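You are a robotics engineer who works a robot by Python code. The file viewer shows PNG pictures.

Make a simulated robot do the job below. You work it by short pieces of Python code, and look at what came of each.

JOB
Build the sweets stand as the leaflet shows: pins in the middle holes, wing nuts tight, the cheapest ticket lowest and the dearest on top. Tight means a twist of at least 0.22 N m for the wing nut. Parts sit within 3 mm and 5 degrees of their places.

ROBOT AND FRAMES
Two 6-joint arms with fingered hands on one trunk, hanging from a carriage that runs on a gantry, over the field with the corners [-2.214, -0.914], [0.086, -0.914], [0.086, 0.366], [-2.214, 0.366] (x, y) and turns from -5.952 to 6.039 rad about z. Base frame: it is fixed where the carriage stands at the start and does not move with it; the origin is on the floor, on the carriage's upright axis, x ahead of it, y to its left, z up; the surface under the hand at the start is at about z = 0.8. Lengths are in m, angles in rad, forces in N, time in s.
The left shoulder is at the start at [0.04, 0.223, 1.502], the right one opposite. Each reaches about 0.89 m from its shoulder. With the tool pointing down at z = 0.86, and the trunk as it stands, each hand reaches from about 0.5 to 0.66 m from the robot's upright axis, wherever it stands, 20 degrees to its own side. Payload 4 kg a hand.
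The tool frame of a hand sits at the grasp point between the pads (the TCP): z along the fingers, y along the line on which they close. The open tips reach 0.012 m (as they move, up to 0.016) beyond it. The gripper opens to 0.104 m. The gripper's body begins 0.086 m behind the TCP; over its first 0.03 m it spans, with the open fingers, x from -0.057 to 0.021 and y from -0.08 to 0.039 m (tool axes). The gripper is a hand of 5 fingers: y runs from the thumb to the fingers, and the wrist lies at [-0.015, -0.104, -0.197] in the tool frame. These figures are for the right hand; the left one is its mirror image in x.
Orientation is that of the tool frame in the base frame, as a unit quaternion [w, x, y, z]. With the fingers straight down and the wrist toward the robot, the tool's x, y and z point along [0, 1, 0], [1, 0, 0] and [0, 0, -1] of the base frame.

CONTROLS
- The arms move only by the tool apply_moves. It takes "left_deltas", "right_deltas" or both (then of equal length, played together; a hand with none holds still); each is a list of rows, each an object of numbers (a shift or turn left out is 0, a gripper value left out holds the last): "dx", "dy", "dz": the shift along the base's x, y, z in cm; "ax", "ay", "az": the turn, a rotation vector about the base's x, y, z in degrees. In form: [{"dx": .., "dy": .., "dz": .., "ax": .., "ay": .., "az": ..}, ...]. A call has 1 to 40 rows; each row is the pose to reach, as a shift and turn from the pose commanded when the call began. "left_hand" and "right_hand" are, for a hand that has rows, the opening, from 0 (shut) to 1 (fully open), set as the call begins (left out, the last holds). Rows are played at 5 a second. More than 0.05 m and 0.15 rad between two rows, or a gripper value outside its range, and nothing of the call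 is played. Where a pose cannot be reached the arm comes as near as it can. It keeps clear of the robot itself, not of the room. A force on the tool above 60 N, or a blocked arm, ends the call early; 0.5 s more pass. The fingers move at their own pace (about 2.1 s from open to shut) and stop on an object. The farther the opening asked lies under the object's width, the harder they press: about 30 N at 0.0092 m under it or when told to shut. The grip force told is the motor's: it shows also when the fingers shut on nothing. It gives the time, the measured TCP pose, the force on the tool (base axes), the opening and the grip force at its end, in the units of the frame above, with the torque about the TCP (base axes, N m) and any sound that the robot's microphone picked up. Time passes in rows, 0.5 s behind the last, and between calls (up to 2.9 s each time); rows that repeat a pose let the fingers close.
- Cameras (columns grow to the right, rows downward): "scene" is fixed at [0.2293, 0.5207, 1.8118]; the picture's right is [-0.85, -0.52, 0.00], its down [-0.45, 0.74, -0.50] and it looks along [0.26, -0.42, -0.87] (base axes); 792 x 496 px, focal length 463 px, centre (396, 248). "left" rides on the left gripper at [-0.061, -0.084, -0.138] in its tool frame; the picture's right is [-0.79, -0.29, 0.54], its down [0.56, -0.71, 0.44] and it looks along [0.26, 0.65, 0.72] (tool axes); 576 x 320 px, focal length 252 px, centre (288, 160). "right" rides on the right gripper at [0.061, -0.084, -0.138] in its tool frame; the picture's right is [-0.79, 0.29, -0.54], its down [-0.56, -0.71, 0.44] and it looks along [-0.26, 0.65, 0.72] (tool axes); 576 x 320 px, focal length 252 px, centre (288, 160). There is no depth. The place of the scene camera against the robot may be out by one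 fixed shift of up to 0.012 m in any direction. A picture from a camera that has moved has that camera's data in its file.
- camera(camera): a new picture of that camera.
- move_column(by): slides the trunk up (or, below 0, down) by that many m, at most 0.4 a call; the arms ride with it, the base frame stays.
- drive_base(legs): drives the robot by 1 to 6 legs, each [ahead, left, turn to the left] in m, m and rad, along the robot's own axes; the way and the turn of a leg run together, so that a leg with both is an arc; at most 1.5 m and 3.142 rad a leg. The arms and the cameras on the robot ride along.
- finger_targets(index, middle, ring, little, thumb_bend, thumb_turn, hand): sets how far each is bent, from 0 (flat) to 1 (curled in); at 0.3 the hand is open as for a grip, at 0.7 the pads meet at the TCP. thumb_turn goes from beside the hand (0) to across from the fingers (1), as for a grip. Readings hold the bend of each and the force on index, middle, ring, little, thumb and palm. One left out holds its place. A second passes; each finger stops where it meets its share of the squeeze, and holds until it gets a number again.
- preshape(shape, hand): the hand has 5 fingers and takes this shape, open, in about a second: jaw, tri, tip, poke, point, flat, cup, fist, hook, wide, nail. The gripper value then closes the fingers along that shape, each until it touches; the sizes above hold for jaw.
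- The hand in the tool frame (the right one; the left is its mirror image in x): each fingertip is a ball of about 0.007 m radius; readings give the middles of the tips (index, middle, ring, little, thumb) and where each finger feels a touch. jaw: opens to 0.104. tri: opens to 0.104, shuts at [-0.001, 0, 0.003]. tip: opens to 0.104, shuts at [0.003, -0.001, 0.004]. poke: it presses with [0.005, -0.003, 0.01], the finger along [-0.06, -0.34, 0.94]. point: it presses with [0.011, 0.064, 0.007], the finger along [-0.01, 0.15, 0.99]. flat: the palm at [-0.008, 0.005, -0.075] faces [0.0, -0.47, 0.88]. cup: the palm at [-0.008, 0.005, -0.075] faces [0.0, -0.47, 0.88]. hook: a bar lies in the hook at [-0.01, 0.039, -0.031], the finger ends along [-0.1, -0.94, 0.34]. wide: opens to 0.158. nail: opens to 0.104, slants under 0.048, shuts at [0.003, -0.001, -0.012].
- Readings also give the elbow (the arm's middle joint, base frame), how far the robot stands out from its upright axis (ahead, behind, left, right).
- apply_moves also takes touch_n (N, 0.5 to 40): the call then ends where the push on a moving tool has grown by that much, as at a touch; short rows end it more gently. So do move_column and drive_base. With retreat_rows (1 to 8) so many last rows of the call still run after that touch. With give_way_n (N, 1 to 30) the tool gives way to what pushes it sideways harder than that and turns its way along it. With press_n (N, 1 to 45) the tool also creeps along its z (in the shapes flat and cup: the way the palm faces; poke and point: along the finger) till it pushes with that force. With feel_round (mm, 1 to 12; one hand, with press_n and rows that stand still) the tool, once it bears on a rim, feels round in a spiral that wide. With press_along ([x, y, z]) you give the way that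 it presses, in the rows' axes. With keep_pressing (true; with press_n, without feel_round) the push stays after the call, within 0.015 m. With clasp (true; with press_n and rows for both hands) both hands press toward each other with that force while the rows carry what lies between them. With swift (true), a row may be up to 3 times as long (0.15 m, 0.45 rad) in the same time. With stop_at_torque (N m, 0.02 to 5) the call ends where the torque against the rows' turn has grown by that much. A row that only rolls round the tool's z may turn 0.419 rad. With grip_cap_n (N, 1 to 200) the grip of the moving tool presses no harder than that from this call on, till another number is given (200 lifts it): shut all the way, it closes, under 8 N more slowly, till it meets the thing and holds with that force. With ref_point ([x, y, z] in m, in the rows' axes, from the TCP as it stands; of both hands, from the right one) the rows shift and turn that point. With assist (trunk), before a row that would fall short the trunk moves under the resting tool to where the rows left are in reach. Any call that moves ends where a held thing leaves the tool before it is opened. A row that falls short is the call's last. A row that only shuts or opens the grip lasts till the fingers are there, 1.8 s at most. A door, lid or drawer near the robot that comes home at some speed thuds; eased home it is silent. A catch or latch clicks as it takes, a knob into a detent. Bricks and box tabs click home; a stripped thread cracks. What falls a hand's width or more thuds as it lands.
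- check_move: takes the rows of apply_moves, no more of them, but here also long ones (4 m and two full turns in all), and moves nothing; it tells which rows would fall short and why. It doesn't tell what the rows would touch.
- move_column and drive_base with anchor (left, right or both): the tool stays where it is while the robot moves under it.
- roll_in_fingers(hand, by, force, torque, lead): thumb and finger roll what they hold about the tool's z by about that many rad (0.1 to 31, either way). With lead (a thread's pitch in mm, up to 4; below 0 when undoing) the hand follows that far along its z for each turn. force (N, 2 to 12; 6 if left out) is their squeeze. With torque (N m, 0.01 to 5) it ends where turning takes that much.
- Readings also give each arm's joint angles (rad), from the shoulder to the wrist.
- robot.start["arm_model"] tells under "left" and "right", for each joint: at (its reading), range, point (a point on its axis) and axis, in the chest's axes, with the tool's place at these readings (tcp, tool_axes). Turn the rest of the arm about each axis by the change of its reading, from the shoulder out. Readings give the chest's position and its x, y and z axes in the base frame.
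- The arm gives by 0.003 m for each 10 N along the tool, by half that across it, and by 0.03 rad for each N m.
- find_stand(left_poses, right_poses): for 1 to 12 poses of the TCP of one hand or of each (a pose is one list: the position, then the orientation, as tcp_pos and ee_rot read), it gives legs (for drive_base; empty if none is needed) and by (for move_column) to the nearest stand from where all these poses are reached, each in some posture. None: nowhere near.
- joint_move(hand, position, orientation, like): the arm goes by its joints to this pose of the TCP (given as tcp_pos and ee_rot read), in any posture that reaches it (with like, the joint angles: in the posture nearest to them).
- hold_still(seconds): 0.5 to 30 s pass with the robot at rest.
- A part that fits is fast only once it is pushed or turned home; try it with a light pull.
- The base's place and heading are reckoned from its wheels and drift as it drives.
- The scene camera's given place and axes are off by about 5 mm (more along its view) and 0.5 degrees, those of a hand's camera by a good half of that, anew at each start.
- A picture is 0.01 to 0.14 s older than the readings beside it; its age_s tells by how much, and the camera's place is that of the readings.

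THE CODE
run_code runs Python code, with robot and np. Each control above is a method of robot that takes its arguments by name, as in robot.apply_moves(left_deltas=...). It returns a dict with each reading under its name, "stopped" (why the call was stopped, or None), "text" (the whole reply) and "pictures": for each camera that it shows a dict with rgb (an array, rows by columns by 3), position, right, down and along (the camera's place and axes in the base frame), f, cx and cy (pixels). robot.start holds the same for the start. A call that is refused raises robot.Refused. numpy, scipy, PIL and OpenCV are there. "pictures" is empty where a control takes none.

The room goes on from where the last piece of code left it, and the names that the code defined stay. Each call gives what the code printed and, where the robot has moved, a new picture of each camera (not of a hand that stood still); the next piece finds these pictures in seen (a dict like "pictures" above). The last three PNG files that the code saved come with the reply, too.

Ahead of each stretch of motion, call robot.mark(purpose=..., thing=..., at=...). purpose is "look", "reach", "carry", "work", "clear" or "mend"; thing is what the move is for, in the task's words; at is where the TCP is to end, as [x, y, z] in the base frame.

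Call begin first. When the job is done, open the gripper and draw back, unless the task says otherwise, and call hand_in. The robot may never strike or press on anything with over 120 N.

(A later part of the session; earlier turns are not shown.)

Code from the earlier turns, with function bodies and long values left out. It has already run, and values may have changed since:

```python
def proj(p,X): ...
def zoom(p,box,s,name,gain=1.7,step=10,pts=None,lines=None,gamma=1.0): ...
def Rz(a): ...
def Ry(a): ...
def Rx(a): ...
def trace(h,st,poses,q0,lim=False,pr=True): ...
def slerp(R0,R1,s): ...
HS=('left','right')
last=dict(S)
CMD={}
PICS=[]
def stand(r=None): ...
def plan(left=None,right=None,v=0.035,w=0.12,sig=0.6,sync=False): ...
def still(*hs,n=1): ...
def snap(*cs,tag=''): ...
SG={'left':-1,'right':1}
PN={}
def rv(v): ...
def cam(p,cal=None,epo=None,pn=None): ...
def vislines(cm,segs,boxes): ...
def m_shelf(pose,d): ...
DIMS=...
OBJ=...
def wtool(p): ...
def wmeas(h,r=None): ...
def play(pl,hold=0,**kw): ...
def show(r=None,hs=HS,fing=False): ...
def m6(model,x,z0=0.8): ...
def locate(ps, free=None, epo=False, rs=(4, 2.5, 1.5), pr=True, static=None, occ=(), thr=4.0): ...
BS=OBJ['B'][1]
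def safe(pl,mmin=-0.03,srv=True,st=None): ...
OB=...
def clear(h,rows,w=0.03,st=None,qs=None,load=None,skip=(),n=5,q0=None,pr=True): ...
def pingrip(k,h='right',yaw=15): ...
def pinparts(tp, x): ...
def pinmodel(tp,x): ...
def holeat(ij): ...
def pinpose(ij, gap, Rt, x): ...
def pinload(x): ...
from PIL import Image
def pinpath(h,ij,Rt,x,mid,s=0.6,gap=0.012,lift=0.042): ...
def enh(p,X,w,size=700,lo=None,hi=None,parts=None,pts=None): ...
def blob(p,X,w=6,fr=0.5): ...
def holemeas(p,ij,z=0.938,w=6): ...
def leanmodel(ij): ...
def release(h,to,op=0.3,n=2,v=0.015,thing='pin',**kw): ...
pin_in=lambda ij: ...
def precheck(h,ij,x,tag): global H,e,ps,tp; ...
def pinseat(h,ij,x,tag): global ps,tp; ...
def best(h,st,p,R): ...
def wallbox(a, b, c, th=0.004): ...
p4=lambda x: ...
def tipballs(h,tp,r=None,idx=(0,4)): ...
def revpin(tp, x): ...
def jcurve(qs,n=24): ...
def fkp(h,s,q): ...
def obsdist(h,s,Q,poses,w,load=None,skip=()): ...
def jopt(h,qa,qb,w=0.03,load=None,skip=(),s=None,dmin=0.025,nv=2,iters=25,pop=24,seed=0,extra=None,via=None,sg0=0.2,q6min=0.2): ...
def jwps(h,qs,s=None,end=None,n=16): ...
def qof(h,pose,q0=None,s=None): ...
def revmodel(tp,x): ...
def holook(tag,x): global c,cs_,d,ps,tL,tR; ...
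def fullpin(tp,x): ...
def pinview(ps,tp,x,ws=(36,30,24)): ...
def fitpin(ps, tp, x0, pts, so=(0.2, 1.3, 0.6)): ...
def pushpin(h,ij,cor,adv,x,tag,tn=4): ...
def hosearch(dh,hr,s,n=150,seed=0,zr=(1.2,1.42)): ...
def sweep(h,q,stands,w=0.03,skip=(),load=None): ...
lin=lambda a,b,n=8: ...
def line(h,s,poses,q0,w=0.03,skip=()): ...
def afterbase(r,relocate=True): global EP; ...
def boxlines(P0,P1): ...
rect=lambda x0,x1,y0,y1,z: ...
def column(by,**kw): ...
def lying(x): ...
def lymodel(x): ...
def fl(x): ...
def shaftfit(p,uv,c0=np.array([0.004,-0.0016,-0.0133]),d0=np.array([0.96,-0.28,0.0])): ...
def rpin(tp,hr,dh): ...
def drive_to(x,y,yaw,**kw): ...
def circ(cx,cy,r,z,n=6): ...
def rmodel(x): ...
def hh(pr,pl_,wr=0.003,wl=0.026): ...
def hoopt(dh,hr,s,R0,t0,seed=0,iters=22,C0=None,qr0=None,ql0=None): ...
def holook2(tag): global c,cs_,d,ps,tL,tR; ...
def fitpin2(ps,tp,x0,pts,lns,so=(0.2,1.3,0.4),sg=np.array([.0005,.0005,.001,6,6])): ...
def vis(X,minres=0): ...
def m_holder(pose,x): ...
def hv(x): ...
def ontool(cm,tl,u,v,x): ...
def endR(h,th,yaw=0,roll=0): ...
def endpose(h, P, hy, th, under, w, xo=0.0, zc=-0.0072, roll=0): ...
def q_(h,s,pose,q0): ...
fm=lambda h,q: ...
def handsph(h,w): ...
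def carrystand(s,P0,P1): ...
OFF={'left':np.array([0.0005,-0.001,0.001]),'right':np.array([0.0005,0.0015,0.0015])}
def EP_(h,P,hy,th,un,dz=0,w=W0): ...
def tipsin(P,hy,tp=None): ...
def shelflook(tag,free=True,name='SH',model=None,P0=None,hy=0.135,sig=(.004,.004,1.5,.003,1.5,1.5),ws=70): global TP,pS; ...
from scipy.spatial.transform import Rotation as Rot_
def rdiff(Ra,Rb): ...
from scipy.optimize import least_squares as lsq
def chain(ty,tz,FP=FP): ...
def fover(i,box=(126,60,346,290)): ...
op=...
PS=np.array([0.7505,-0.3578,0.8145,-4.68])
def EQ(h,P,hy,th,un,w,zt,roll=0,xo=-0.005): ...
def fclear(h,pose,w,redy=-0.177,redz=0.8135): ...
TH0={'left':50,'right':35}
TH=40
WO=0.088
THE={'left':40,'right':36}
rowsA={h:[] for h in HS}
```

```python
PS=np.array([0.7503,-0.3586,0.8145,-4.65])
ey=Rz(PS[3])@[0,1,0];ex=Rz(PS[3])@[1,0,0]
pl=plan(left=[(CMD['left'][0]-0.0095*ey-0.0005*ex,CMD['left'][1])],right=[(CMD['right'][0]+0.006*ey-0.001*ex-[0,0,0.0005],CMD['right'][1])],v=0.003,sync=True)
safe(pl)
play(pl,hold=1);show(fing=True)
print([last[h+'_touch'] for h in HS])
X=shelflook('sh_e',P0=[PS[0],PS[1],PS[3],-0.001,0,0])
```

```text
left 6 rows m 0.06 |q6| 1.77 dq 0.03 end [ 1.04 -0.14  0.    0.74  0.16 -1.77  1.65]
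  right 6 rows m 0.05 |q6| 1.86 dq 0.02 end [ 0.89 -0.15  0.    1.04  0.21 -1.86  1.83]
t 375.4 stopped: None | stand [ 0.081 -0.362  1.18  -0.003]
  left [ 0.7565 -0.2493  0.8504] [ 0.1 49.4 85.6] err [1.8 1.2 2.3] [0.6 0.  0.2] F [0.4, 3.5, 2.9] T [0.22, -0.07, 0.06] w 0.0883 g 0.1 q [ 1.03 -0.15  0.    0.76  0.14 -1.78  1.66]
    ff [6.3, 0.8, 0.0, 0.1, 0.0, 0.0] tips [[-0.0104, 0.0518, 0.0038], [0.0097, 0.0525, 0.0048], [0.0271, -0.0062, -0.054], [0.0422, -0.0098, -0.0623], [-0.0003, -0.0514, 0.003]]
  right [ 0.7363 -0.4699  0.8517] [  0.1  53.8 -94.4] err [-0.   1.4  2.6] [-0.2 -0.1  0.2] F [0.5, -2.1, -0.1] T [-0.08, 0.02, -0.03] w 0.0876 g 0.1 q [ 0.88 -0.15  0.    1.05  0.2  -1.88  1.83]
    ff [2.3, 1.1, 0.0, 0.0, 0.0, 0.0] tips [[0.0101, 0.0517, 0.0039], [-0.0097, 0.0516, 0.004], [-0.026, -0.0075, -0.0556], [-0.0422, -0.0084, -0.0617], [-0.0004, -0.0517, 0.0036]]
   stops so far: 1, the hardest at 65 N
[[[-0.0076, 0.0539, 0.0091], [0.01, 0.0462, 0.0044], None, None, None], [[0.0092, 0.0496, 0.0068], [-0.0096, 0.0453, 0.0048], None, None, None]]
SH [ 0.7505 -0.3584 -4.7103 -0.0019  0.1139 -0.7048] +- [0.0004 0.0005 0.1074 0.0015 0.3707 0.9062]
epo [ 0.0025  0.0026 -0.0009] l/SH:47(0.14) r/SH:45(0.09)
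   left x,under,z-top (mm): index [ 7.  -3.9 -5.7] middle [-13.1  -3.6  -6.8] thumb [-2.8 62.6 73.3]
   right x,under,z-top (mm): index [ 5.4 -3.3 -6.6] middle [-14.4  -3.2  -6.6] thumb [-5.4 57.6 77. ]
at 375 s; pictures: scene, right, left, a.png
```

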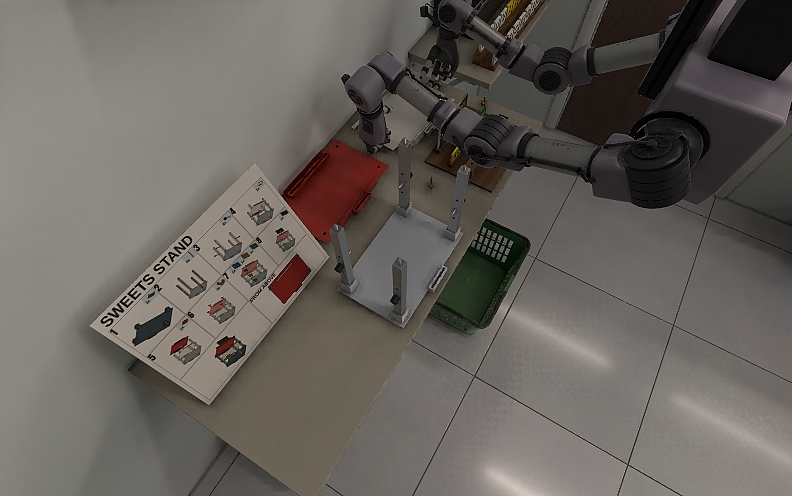

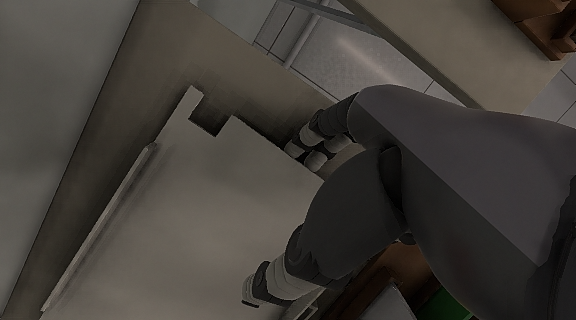

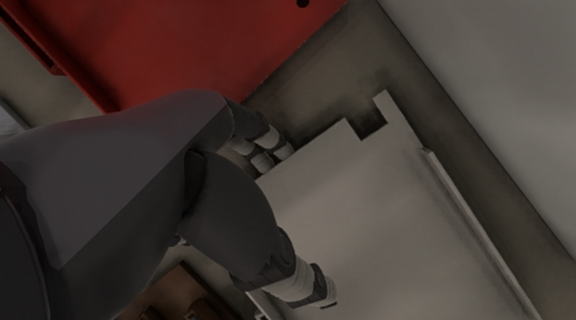

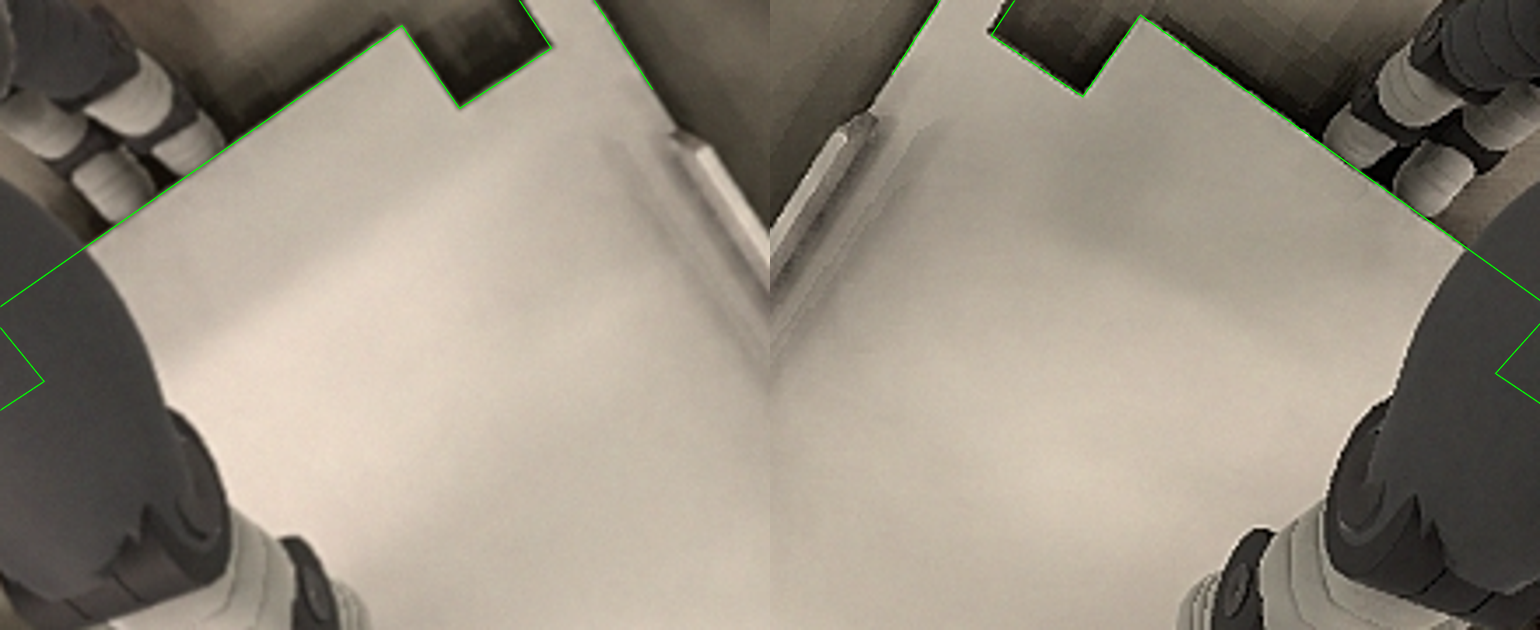

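```python
play(still('left','right',n=4),left_hand=0.58,right_hand=0.58,grip_cap_n=14);show(fing=True)
print([last[h+'_touch'] for h in HS])
OBJ['SH'][3]=len(PICS)-1
X=shelflook('sh_f',P0=[PS[0],PS[1],PS[3],0.009,0,0],sig=(.004,.004,1.5,.005,3,4))
```

```text
t 378.1 stopped: None | stand [ 0.081 -0.362  1.18  -0.003]
  left [ 0.7553 -0.2527  0.8474] [ 0.2 50.  85.7] err [ 0.6 -2.2 -0.7] [0.1 0.1 0.3] F [1.2, 0.3, -2.4] T [-0.04, 0.0, -0.01] w 0.0615 g 0.1 q [ 1.03 -0.15  0.    0.75  0.15 -1.78  1.66]
    ff [0.6, 1.1, 0.0, 0.1, 0.0, 0.1] tips [[-0.0089, 0.038, 0.0046], [0.0097, 0.0378, 0.0042], [0.0271, -0.0062, -0.054], [0.0422, -0.0103, -0.0616], [0.0001, -0.0381, 0.0028]]
  right [ 0.7343 -0.4708  0.8507] [  0.1  53.9 -94.4] err [-2.   0.5  1.6] [-0.1 -0.1  0.2] F [0.1, -0.2, -0.4] T [0.05, -0.03, 0.0] w 0.0598 g 0.2 q [ 0.88 -0.15  0.    1.06  0.2  -1.88  1.83]
    ff [0.7, 0.8, 0.0, 0.0, 0.1, 0.0] tips [[0.009, 0.0367, 0.004], [-0.0103, 0.0371, 0.0038], [-0.0258, -0.006, -0.0545], [-0.0419, -0.0103, -0.0611], [0.0002, -0.038, 0.0029]]
   stops so far: 1, the hardest at 65 N
[[[-0.0088, 0.0335, -0.0046], [0.0115, 0.0337, -0.0012], None, None, None], [[0.0088, 0.0355, -0.0074], [-0.011, 0.0323, 0.0001], None, None, None]]
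SH [ 0.7478 -0.3607 -4.1982  0.012  -0.1367  0.9796] +- [0.0005 0.0006 0.2007 0.0026 0.81   1.5828]
epo [ 0.0025  0.0026 -0.0009] l/SH:22(0.08) r/SH:38(0.18)
   left x,under,z-top (mm): index [  7.6   6.3 -11.2] middle [-11.    6.  -10.7] thumb [-1.4 53.8 48.3]
   right x,under,z-top (mm): index [ 4.1  7.5 -8.9] middle [-15.2   7.2  -9.1] thumb [-4.5 50.7 52.1]
at 378 s; pictures: scene, right, left, a.png
```

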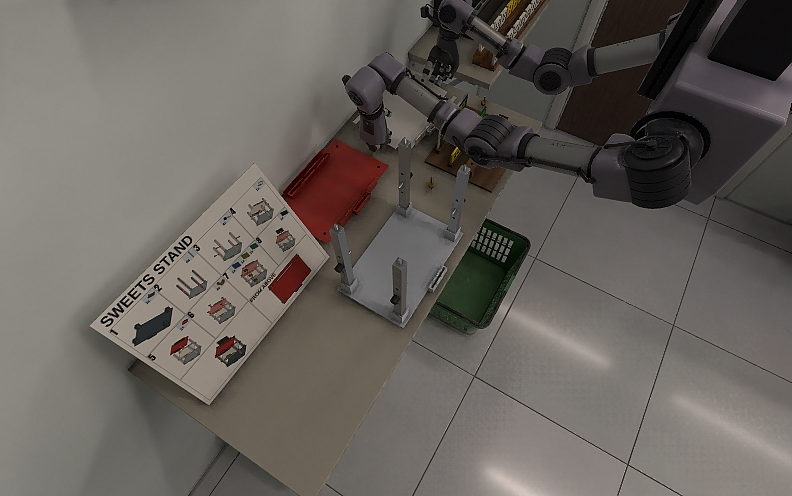

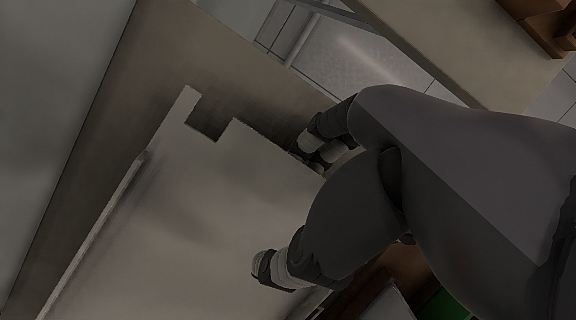

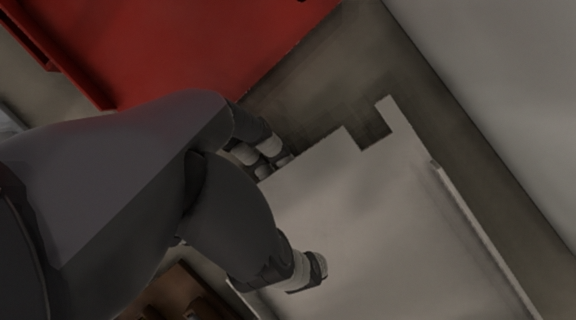

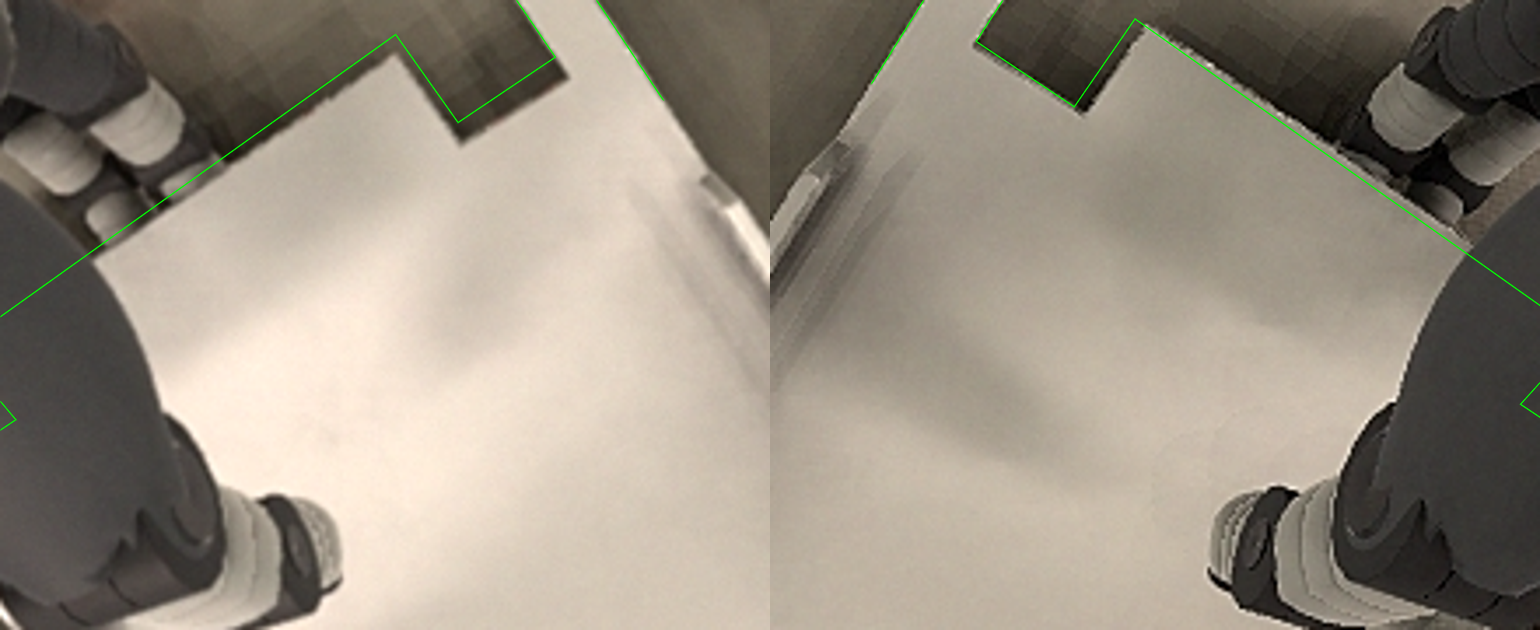

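```python
P1=np.array([0.7478,-0.3615,0.838,-4.3])
G={h:EQ(h,P1,0.135,35,0.012,0.0055,0.8295) for h in HS}
rowsC={h:[] for h in HS}
for u in (0,0,0.12,0.32,0.55,0.78,0.94,1,1,1):
    for h in HS:rowsC[h].append((CMD[h][0]+u*(G[h][0]-CMD[h][0]),slerp(CMD[h][1],G[h][1],u)))
print({h:np.round((G[h][0]-CMD[h][0])*1000,1) for h in HS})
safe(rowsC)
play(rowsC,left_hand=0.0,right_hand=0.0,grip_cap_n=14);show(fing=True)
print([last[h+'_touch'] for h in HS])
X=shelflook('sh_g',P0=[P1[0],P1[1],P1[3],0.024,0,0],sig=(.004,.004,1.5,.005,3,4))
```

```text
{'left': array([-1.8, 10.7, -9.4]), 'right': array([ -1.6, -11.8, -10.8])}
  left 10 rows m 0.06 |q6| 1.76 dq 0.03 end [ 1.02 -0.09  0.    0.74  0.27 -1.76  1.63]
  right 10 rows m 0.05 |q6| 1.85 dq 0.02 end [ 0.87 -0.12  0.    1.03  0.24 -1.85  1.81]
t 385.5 stopped: None | stand [ 0.081 -0.362  1.18  -0.003]
  left [ 0.7512 -0.2453  0.8398] [ 0.4 55.3 86. ] err [-1.7 -5.4  1. ] [-0.3  0.3 -0. ] F [-0.9, -6.1, 0.1] T [-0.1, 0.03, -0.02] w 0.0127 g 13.3 q [ 1.01 -0.1   0.    0.76  0.27 -1.77  1.64]
    ff [5.1, 4.4, 0.0, 0.0, 8.2, 0.0] tips [[-0.0073, 0.0217, 0.004], [0.0104, 0.0217, 0.0032], [0.0269, -0.004, -0.0662], [0.0434, -0.0071, -0.0696], [-0.0018, 0.0076, -0.0024]]
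  right [ 0.7325 -0.4778  0.8395] [ -0.2  55.6 -94.3] err [-2.3  5.3  1.2] [0.6 0.  0.1] F [0.9, 5.6, 0.7] T [0.13, 0.0, -0.01] w 0.0114 g 13.6 q [ 0.86 -0.12  0.    1.06  0.25 -1.86  1.81]
    ff [4.9, 4.8, 0.0, 0.1, 8.4, 0.1] tips [[0.0082, 0.0261, 0.004], [-0.0102, 0.0258, 0.0028], [-0.027, -0.0043, -0.0664], [-0.0433, -0.007, -0.0699], [0.0021, 0.0136, -0.0012]]
   stops so far: 1, the hardest at 65 N
[[[-0.0081, 0.02, -0.0044], [0.0098, 0.0159, 0.0011], None, None, [-0.001, 0.013, 0.0008]], [[0.0081, 0.0252, -0.0024], [-0.0098, 0.0216, -0.0001], None, None, [0.0006, 0.0171, 0.0025]]]
SH [ 0.7472 -0.3619 -4.6232  0.0238  0.2175  0.2427] +- [0.0025 0.0026 1.081  0.0048 2.7674 3.7733]
epo [ 0.0025  0.0026 -0.0009] r/SH:4(0.06)
   left x,under,z-top (mm): index [  2.3   9.5 -19.7] middle [-15.4   8.9 -19.2] thumb [-3.1 12.2 -4.4]
   right x,under,z-top (mm): index [  2.6   7.9 -24.3] middle [-15.7   6.9 -23.3] thumb [ -3.5  10.7 -11. ]
at 386 s; pictures: scene, right, left, a.png
```

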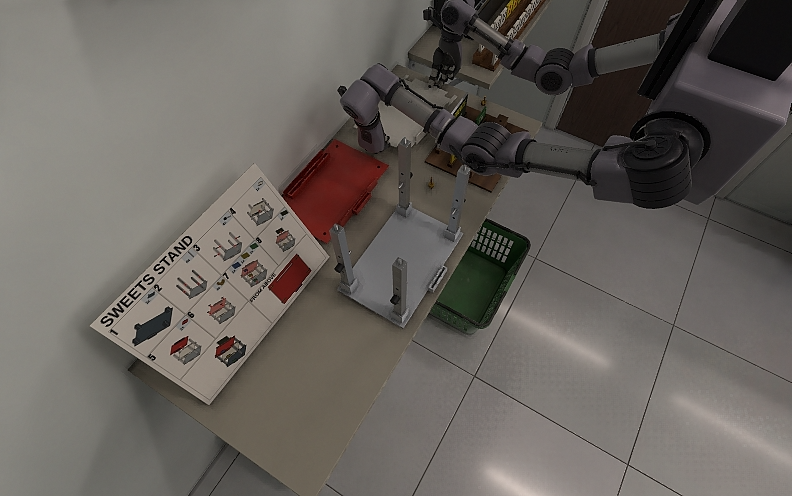

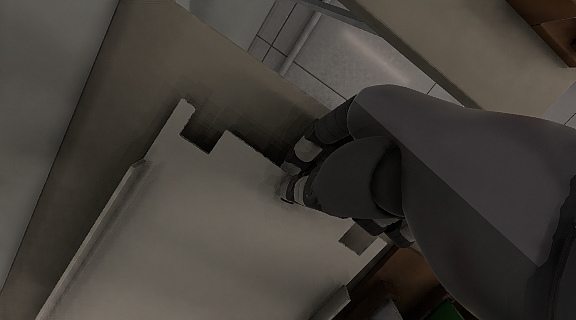

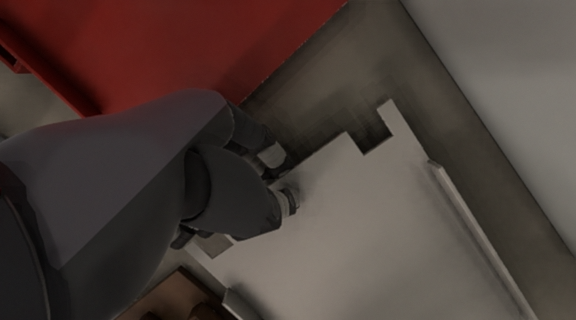

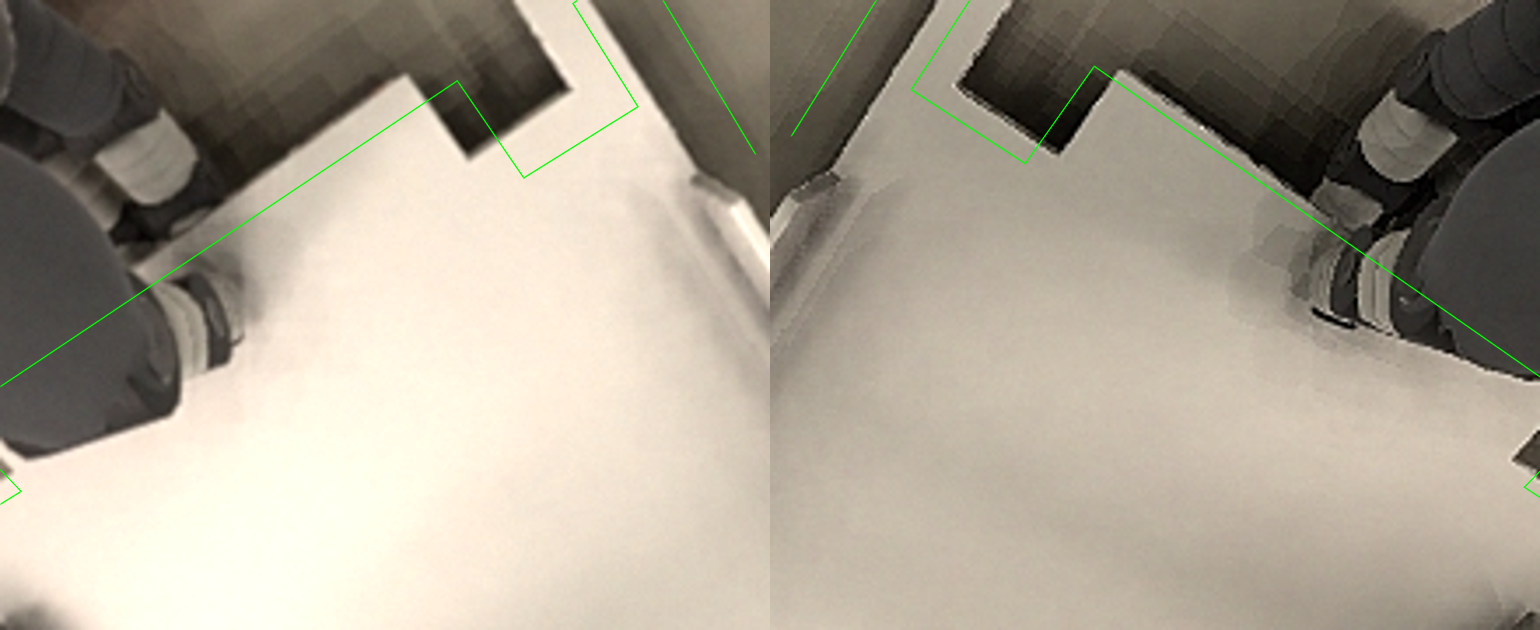

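```python
def shelffit(ps,name='SH',model=None,P0=None,hy=0.135,sig=(.004,.004,1.5,.004,3,3),box=(150,60,450,300),static=True):
    global TP
    model=model or (lambda x:m_shelf(x,DIMS['shelf']))
    X=locate(ps[:2],free={name:(lambda x:m6(model,x,0.8155),P0,list(sig))},static=[k for k in OBJ if k!=name] if static else [])[name]
    TP={h:wtool(q) for h,q in zip(HS,ps)};ims=[];m=m6(model,X,0.8155)
    for h,q in zip(HS,ps):
        b=box if h=='left' else (576-box[2],box[1],576-box[0],box[3])
        ims.append(zoom(cam(q),b,2.9,None,step=0,gain=1.7,lines=vislines(cam(q),m[0],m[1])))
    Image.fromarray(np.hstack(ims)).save('a.png');return X
X=shelffit(pS,P0=[0.7475,-0.361,-4.4,0.009,0.5,0])
tipsin([X[0],X[1],0.8155+X[3],X[2]],0.135,TP)
```

```text
SH [ 0.7464 -0.3597 -4.0096  0.0087  1.2318  1.9071] +- [0.0005 0.0006 0.1752 0.0014 0.742  0.831 ]
epo [ 0.0025  0.0026 -0.0009] l/SH:18(0.11) r/SH:30(0.27)
   left x,under,z-top (mm): index [ 4.5 11.4 -4.6] middle [-13.2  10.6  -4.1] thumb [-1.  14.1 10.7]
   right x,under,z-top (mm): index [ 2.4  5.4 -9.3] middle [-16.    4.6  -8.3] thumb [-3.7  8.2  4. ]
at 386 s; pictures: a.png
```

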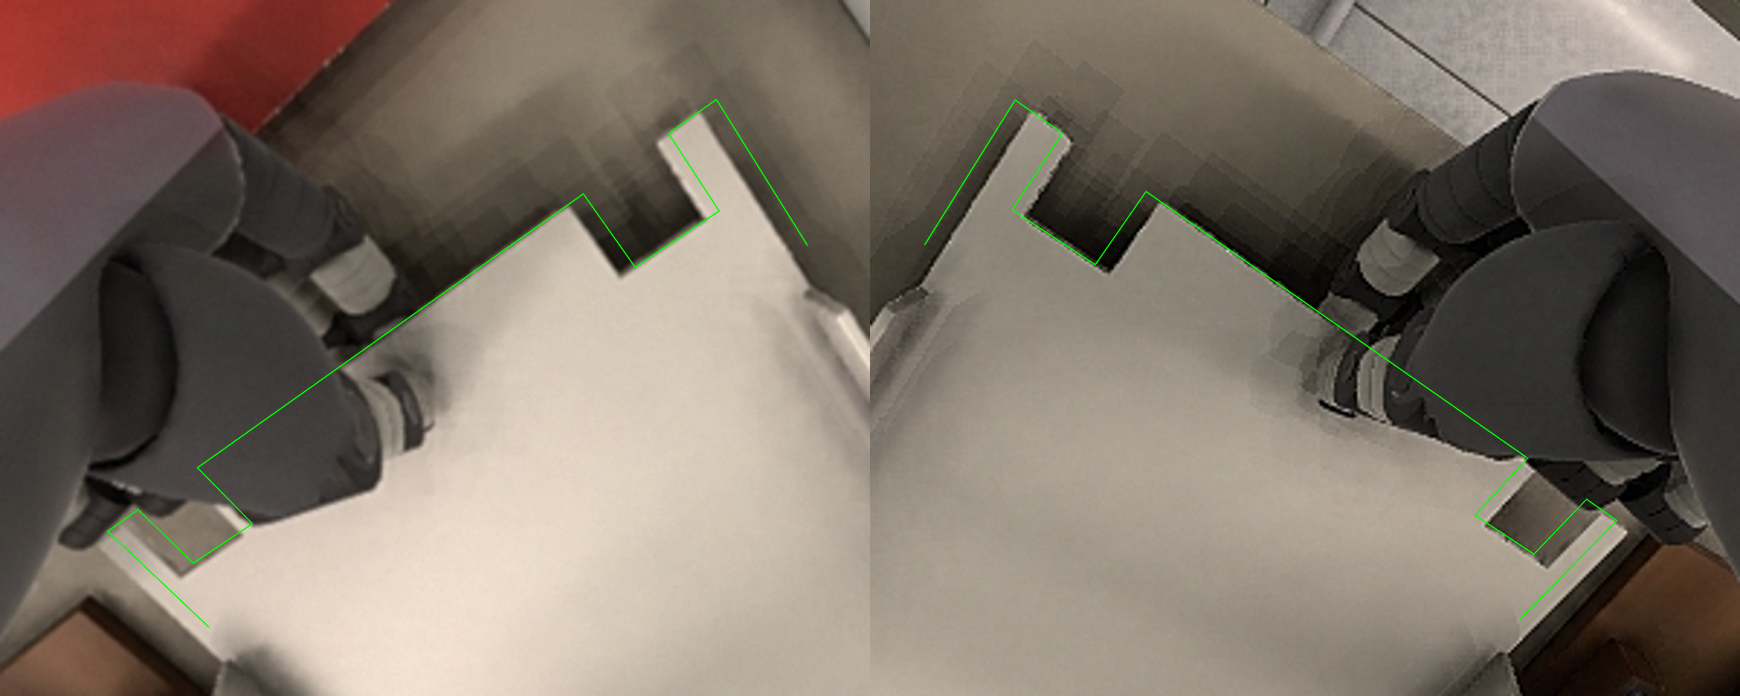

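```python
def pose6(x,z0=0.8155):return np.array([x[0],x[1],z0+x[3]]),Rz(x[2])@Ry(x[5])@Rx(x[4])
def cornfit(ps,obs,x0):
    def f(x):
        c,R=pose6(x);return np.concatenate([proj(cam(ps[j]),c+R@[a,b,0])-uv for j,a,b,uv in obs])
    s=lsq(f,x0,x_scale=[.001,.001,.5,.001,.5,.5]);print(np.round(s.x,4),'rms',np.sqrt(np.mean(s.fun**2)));return s.x
Lq=lambda u,v:np.array([150+u/2.9,60+v/2.9]);Rq=lambda u,v:np.array([126+(u-870)/2.9,60+v/2.9])
obs=[(0,.092,.135,Lq(703,113)),(0,.081,.135,Lq(659,143)),(0,.081,.114,Lq(703,217)),(0,.059,.114,Lq(624,276)),(0,.059,.135,Lq(570,206)),(0,-.059,.114,Lq(243,535)),(0,-.081,.114,Lq(182,577)),
(1,.092,-.135,Rq(1033,112)),(1,.081,-.135,Rq(1071,139)),(1,.081,-.114,Rq(1025,216)),(1,.059,-.114,Rq(1110,273)),(1,.059,-.135,Rq(1161,203)),(1,-.059,-.114,Rq(1486,527)),(1,-.081,-.114,Rq(1547,568))]
for q in pS[:2]:PN[q['i']]=np.zeros(6)
x=cornfit(pS,obs,[0.7475,-0.361,-4.4,0.009,0.5,0])
X=shelffit(pS,P0=list(x))
def tips6(X,hy,TP,r=None):
    c,R=pose6(X)
    for h in HS:
        t=TP[h];T=np.array((r or last)[h+'_fingertips'])[[0,1,4]];Y=(t[0]+T@t[1].T-c)@R;Y[:,1]=hy-np.abs(Y[:,1])
        print('  ',h,'x,under,z-top (mm): index',np.round(Y[0]*1000,1),'middle',np.round(Y[1]*1000,1),'thumb',np.round(Y[2]*1000,1))
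tips6(X,0.135,TP)
```

```text
[ 0.7432 -0.3597 -4.09    0.0105  1.057   2.8423] rms 0.6267914829623166
SH [ 0.7425 -0.3594 -3.9985  0.0101  1.1663  2.7483] +- [0.0004 0.0005 0.1478 0.0014 0.3394 0.7892]
epo [ 0.0025  0.0026 -0.0009] l/SH:51(0.12) r/SH:43(0.12)
   left x,under,z-top (mm): index [ 8.7 11.5 -8.1] middle [-9.  10.8 -8.4] thumb [ 2.5 13.9  6.9]
   right x,under,z-top (mm): index [ 6.7  5.3 -7.8] middle [-11.7   4.5  -7.7] thumb [0.  8.3 5.1]
at 386 s; pictures: a.png
```

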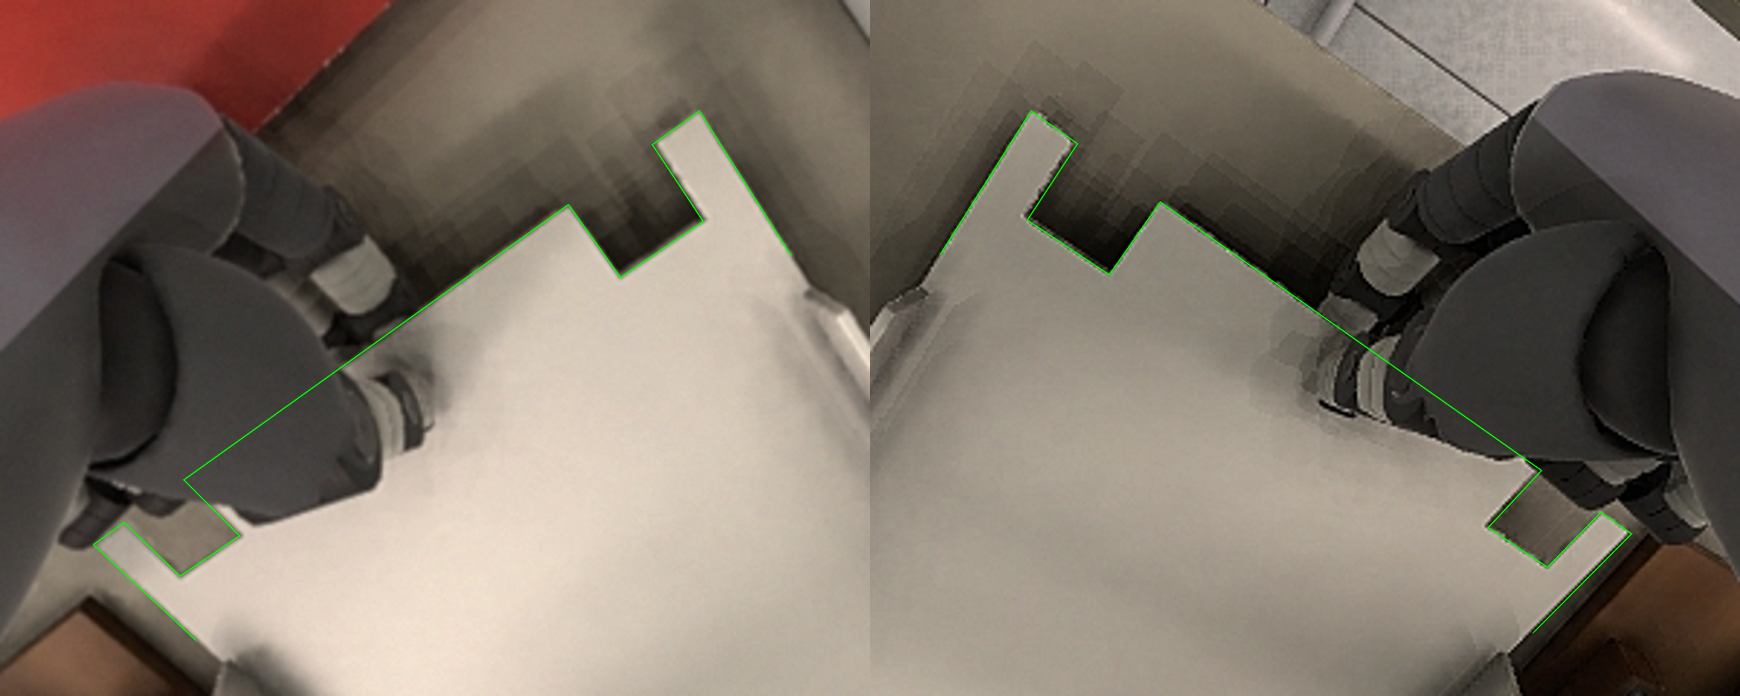

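```python
def rigid(c0,R0,c1,R1,base=None):
    base=base or CMD;D=R1@R0.T;return {h:(c1+D@(base[h][0]-c0),D@base[h][1]) for h in HS}
c0,R0=pose6(X);R1=Rz(X[2]);c1=c0+[0,0,0.012]
ey=R0[:,1]
base={'left':(CMD['left'][0]-0.0045*ey,CMD['left'][1]),'right':(CMD['right'][0]+0.0045*ey,CMD['right'][1])}
G=rigid(c0,R0,c1,R1,base)
pl=plan(left=[G['left']],right=[G['right']],v=0.006,w=0.02,sync=True);safe(pl)
s0=np.array(stand());print(s0)
s1=s0+[0,0,1.13-c1[2],0];s2=carrystand(s1,[*c1[:2],1.13,X[2]],[BS[0],BS[1],1.13,BS[2]]);s3=np.array(s2)-[0,0,1.13-0.9435,0];print(s1,np.round(s2,4),s3)
for h in HS:
    q=trace(h,stand(),pl[h],last[h+'_joint angles'],pr=False)[-1]
    for a,b in((s0,s1),(s1,s2),(s2,s3)):
        try:print(h);sweep(h,q,lin(np.array(a),np.array(b),25),0.012)
        except Exception as e:print(e)
```

```text
left 6 rows m 0.10 |q6| 1.76 dq 0.05 end [ 0.97 -0.1   0.    0.87  0.29 -1.78  1.64]
  right 6 rows m 0.06 |q6| 1.85 dq 0.03 end [ 0.85 -0.14  0.    1.12  0.2  -1.87  1.8 ]
[ 0.0807 -0.3621  1.1796 -0.0028]
[ 0.0807 -0.3621  1.472  -0.0028] [-0.153   0.0225  1.472   0.0539] [-0.153   0.0225  1.2855  0.0539]
left
  sweep left [-0.005  0.007  0.02   0.032  0.044  0.044  0.044  0.044  0.046  0.049  0.053  0.058  0.058  0.058  0.058  0.058  0.058  0.058  0.058  0.058  0.058  0.058
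  0.058  0.058  0.058]
left
  sweep left [0.058 0.068 0.078 0.088 0.098 0.086 0.077 0.069 0.064 0.064 0.061 0.054 0.052 0.056 0.066 0.08  0.081 0.07  0.062 0.05  0.041 0.04  0.043 0.048 0.056]
left
  sweep left [0.056 0.051 0.048 0.045 0.04  0.035 0.03  0.026 0.023 0.022 0.022 0.022 0.022 0.022 0.022 0.022 0.022 0.022 0.022 0.022 0.022 0.022 0.022 0.022 0.022]
right
  sweep right [0.002 0.014 0.025 0.037 0.05  0.062 0.074 0.085 0.085 0.085 0.085 0.085 0.085 0.085 0.085 0.085 0.085 0.085 0.085 0.077 0.065 0.053 0.041 0.028 0.016]
right
  sweep right [0.016 0.019 0.028 0.035 0.038 0.045 0.056 0.069 0.083 0.099 0.116 0.133 0.151 0.169 0.156 0.139 0.124 0.109 0.095 0.081 0.068 0.058 0.053 0.055 0.059]
right
  sweep right [0.059 0.054 0.05  0.047 0.044 0.04  0.035 0.03  0.026 0.024 0.023 0.023 0.023 0.023 0.023 0.023 0.023 0.023 0.023 0.023 0.023 0.023 0.023 0.023 0.023]
at 386 s; pictures: scene
```

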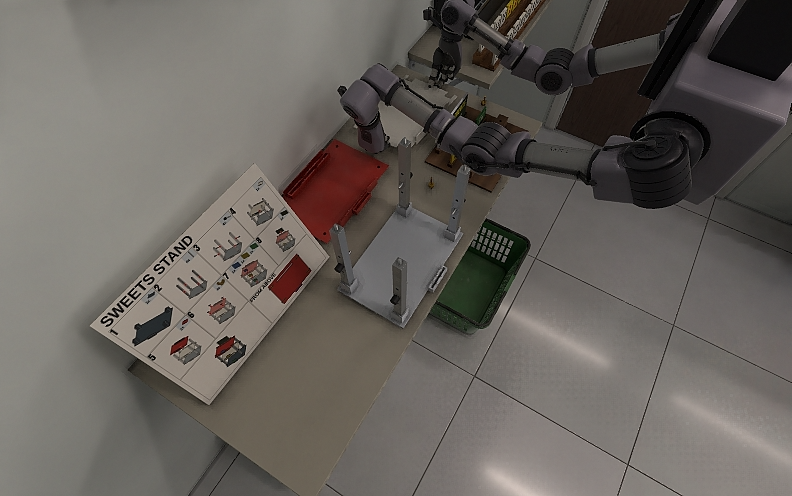

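```python
q=trace('right',stand(),pl['right'],last['right_joint angles'],pr=False)[-1]
clear('right',[fkp('right',s1,q)],w=0.012,st=s1,qs=[q]);print(OB['upbr2'])
robot.mark(purpose='carry',thing='shelf',at=[float(BS[0]),float(BS[1]-0.118),0.957])
play(pl);show(fing=True)
```

```text
Traceback (most recent call last):
  File "code193", line 3, in <module>
    clear('right',[fkp('right',s1,q)],w=0.012,st=s1,qs=[q]);print(OB['upbr2'])
    ~~~~~^^^^^^^^^^^^^^^^^^^^^^^^^^^^^^^^^^^^^^^^^^^^^^^^^^
  File "code66", line 28, in clear
    st=st or stand();qs=trace(h,st,rows,last[h+'_joint angles'] if q0 is None else q0,pr=False) if qs is None else qs
       ^^^^^^^^^^^^^
ValueError: The truth value of an array with more than one element is ambiguous. Use a.any() or a.all()
at 386 s; pictures: none, as the robot has not moved
```

```python
clear('right',[fkp('right',list(s1),q)],w=0.012,st=list(s1),qs=[q]);print(OB['upbr2'])
robot.mark(purpose='carry',thing='shelf',at=[float(BS[0]),float(BS[1]-0.118),0.957])
play(pl);show(fing=True)
```

```text
clear right upbr2-arm21 16mm@0; upbr2-hand39 40mm@0; wall-hand40 85mm@0; wall-arm21 151mm@0; upshelf-arm21 191mm@0
([0.79, -0.528, 1.52], [0.1, 0.012, 0.095], array([[1., 0., 0.],
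       [0., 1., 0.],
       [0., 0., 1.]]))
t 387.1 stopped: None | stand [ 0.081 -0.362  1.18  -0.003]
  left [ 0.7515 -0.2451  0.8466] [-4.8 56.3 81.5] err [-0.4 -1.  -1.8] [-0.3  0.1 -0.3] F [-0.2, -1.8, 0.5] T [-0.09, 0.04, -0.03] w 0.0108 g 13.8 q [ 0.96 -0.1   0.    0.88  0.29 -1.79  1.64]
    ff [6.5, 5.0, 0.0, 0.0, 10.1, 0.1] tips [[-0.0085, 0.023, 0.0038], [0.0096, 0.0214, 0.0038], [0.0269, -0.004, -0.0662], [0.0434, -0.0071, -0.0696], [-0.0016, 0.0104, -0.0014]]
  right [ 0.7322 -0.4765  0.8536] [  4.6  53.8 -90.5] err [-2.3  1.8  0.8] [ 0.1  0.  -0. ] F [-0.2, 1.7, -0.9] T [0.06, -0.02, -0.02] w 0.0134 g 14.6 q [ 0.84 -0.14  0.    1.14  0.2  -1.88  1.81]
    ff [5.1, 4.8, 0.0, 0.0, 8.1, 0.0] tips [[0.008, 0.0273, 0.0044], [-0.0102, 0.0258, 0.0028], [-0.027, -0.0043, -0.0664], [-0.0433, -0.007, -0.0699], [0.0022, 0.0157, -0.0024]]
   stops so far: 1, the hardest at 65 N
at 387 s; pictures: scene, right, left
```

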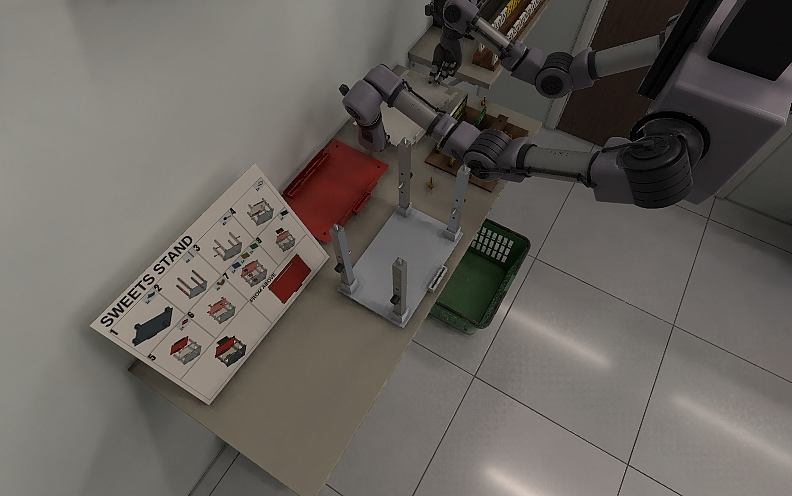

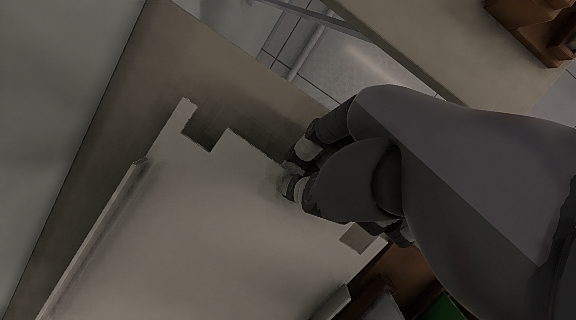

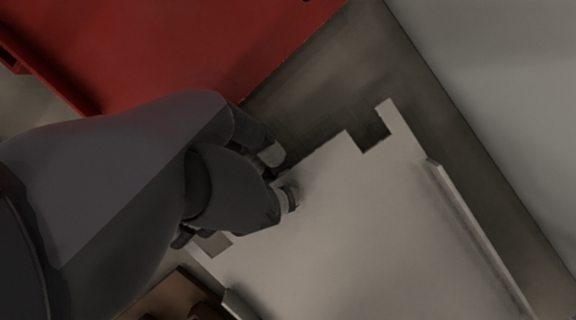

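```python
def platerel(X,TP):
    c,R=pose6(X);return {h:(TP[h][1].T@(c-TP[h][0]),TP[h][1].T@R) for h in HS}
def platepred(REL,TP,z0=0.8155):
    cs=[TP[h][0]+TP[h][1]@REL[h][0] for h in HS];Rm=Rot_.from_matrix([TP[h][1]@REL[h][1] for h in HS]).mean().as_matrix()
    d0=Rm@(REL['left'][1].T@(-REL['left'][0])-REL['right'][1].T@(-REL['right'][0]));d1=TP['left'][0]-TP['right'][0]
    ax=np.cross(d0,d1)/np.linalg.norm(d0)/np.linalg.norm(d1);Rm=rv(ax)@Rm
    c=np.mean([TP[h][0]+Rm@REL[h][1].T@REL[h][0] for h in HS],0);e=Rot_.from_matrix(Rm).as_euler('ZYX',degrees=True)
    return [c[0],c[1],e[0],c[2]-z0,e[2],e[1]]
REL=platerel(X,TP)
pS=snap('left','right','scene',tag='sh_h');x=platepred(REL,{h:wtool(q) for h,q in zip(HS,pS)});print(np.round(x,4))
X=shelffit(pS,P0=x);tips6(X,0.135,TP);REL=platerel(X,TP)
```

```text
[ 0.7425 -0.3593 -3.9105  0.0211 -0.7674 -0.0707]
SH [ 0.7428 -0.3598 -4.0215  0.0181 -0.8704 -0.5831] +- [0.0004 0.0005 0.1492 0.0014 0.3449 0.8208]
epo [ 0.0025  0.0026 -0.0009] l/SH:50(0.11) r/SH:42(0.17)
   left x,under,z-top (mm): index [ 9.6 10.6 -5.7] middle [-8.5 11.4 -5. ] thumb [ 2.2 13.4  7.4]
   right x,under,z-top (mm): index [ 6.3  6.1 -6.5] middle [-12.    5.7  -5. ] thumb [-0.   7.3  6.7]
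at 387 s; pictures: a.png
```

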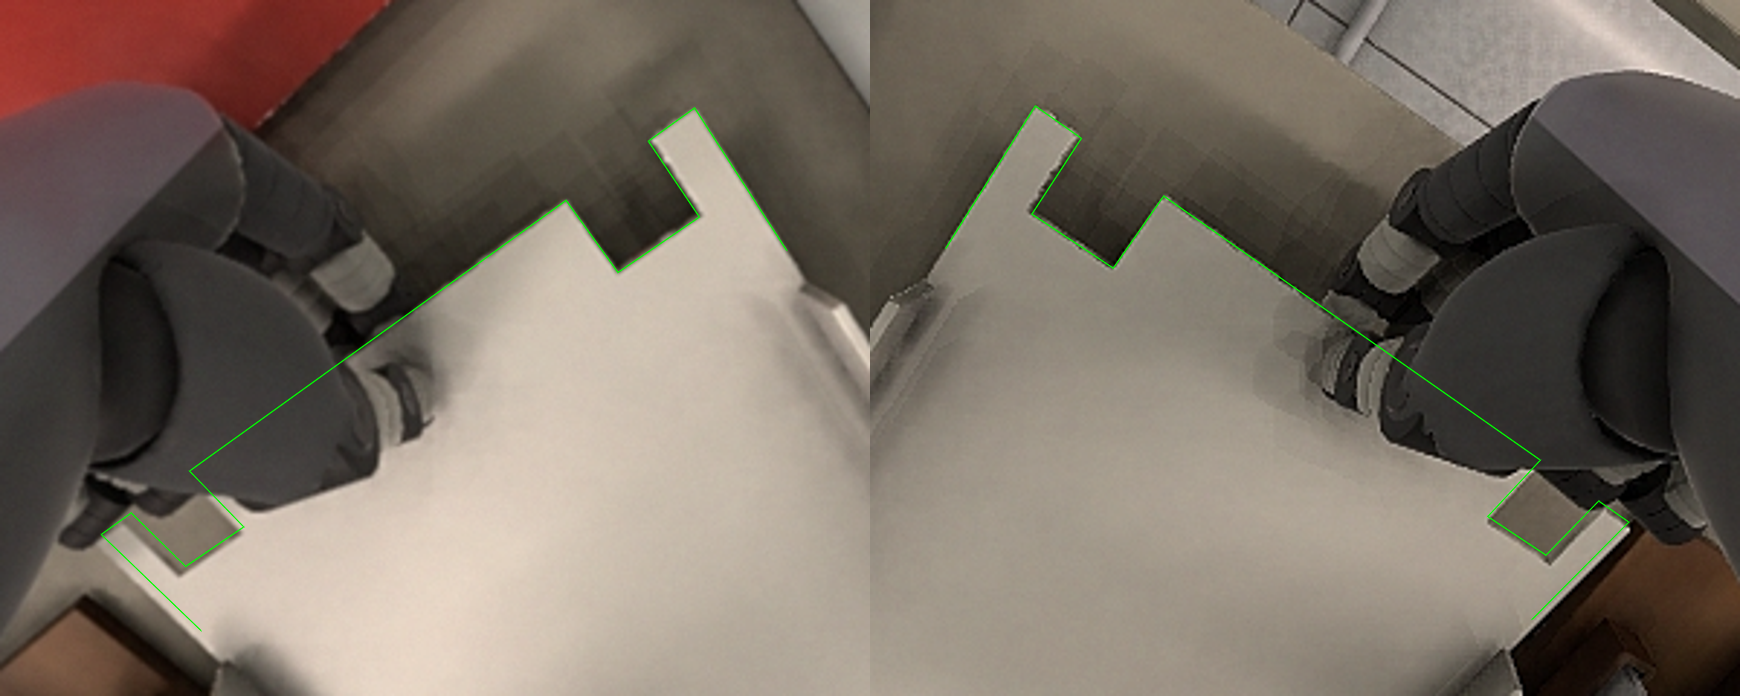

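```python
column(0.2925)
pS=snap('left','right','scene',tag='sh_up');x=platepred(REL,{h:wtool(q) for h,q in zip(HS,pS)});print(np.round(x,4))
X=shelffit(pS,P0=x,static=False);tips6(X,0.135,TP)
```

```text
t 391.3 stopped: None | stand [ 0.08  -0.363  1.466 -0.003]
  left [ 0.7524 -0.2453  1.1388] [-4.8 56.3 81.5] err [ 0.5 -1.2  4.2] [-0.3  0.1 -0.3] F [-0.6, -2.7, -1.1] T [-0.12, 0.0, -0.01] w 0.0115 g 13.6 q [ 0.96 -0.1   0.    0.89  0.29 -1.8   1.64]
  right [ 0.7322 -0.477   1.1463] [  4.4  54.1 -90.5] err [-2.3  1.3  7.3] [0.3 0.2 0.2] F [0.8, 2.6, -2.4] T [0.11, 0.01, 0.01] w 0.0137 g 14.2 q [ 0.84 -0.14  0.    1.15  0.2  -1.89  1.81]
   stops so far: 1, the hardest at 65 N
[ 0.7436 -0.3602 -4.0869  0.3105 -0.6747 -0.5671]
SH [ 0.7431 -0.3605 -4.1479  0.313  -1.2247  0.5319] +- [0.0005 0.0005 0.1752 0.0016 0.4692 0.9154]
epo [ 0.0025  0.0026 -0.0009] l/SH:35(0.15) r/SH:35(0.19)
   left x,under,z-top (mm): index [10.2 10.6 -6.8] middle [-9.  12.2 -7.6] thumb [ 1.8 13.3  6.5]
   right x,under,z-top (mm): index [  6.9   6.6 -10.3] middle [-10.6   6.4 -10.5] thumb [1.  7.7 3.3]
at 391 s; pictures: scene, right, left, a.png
```

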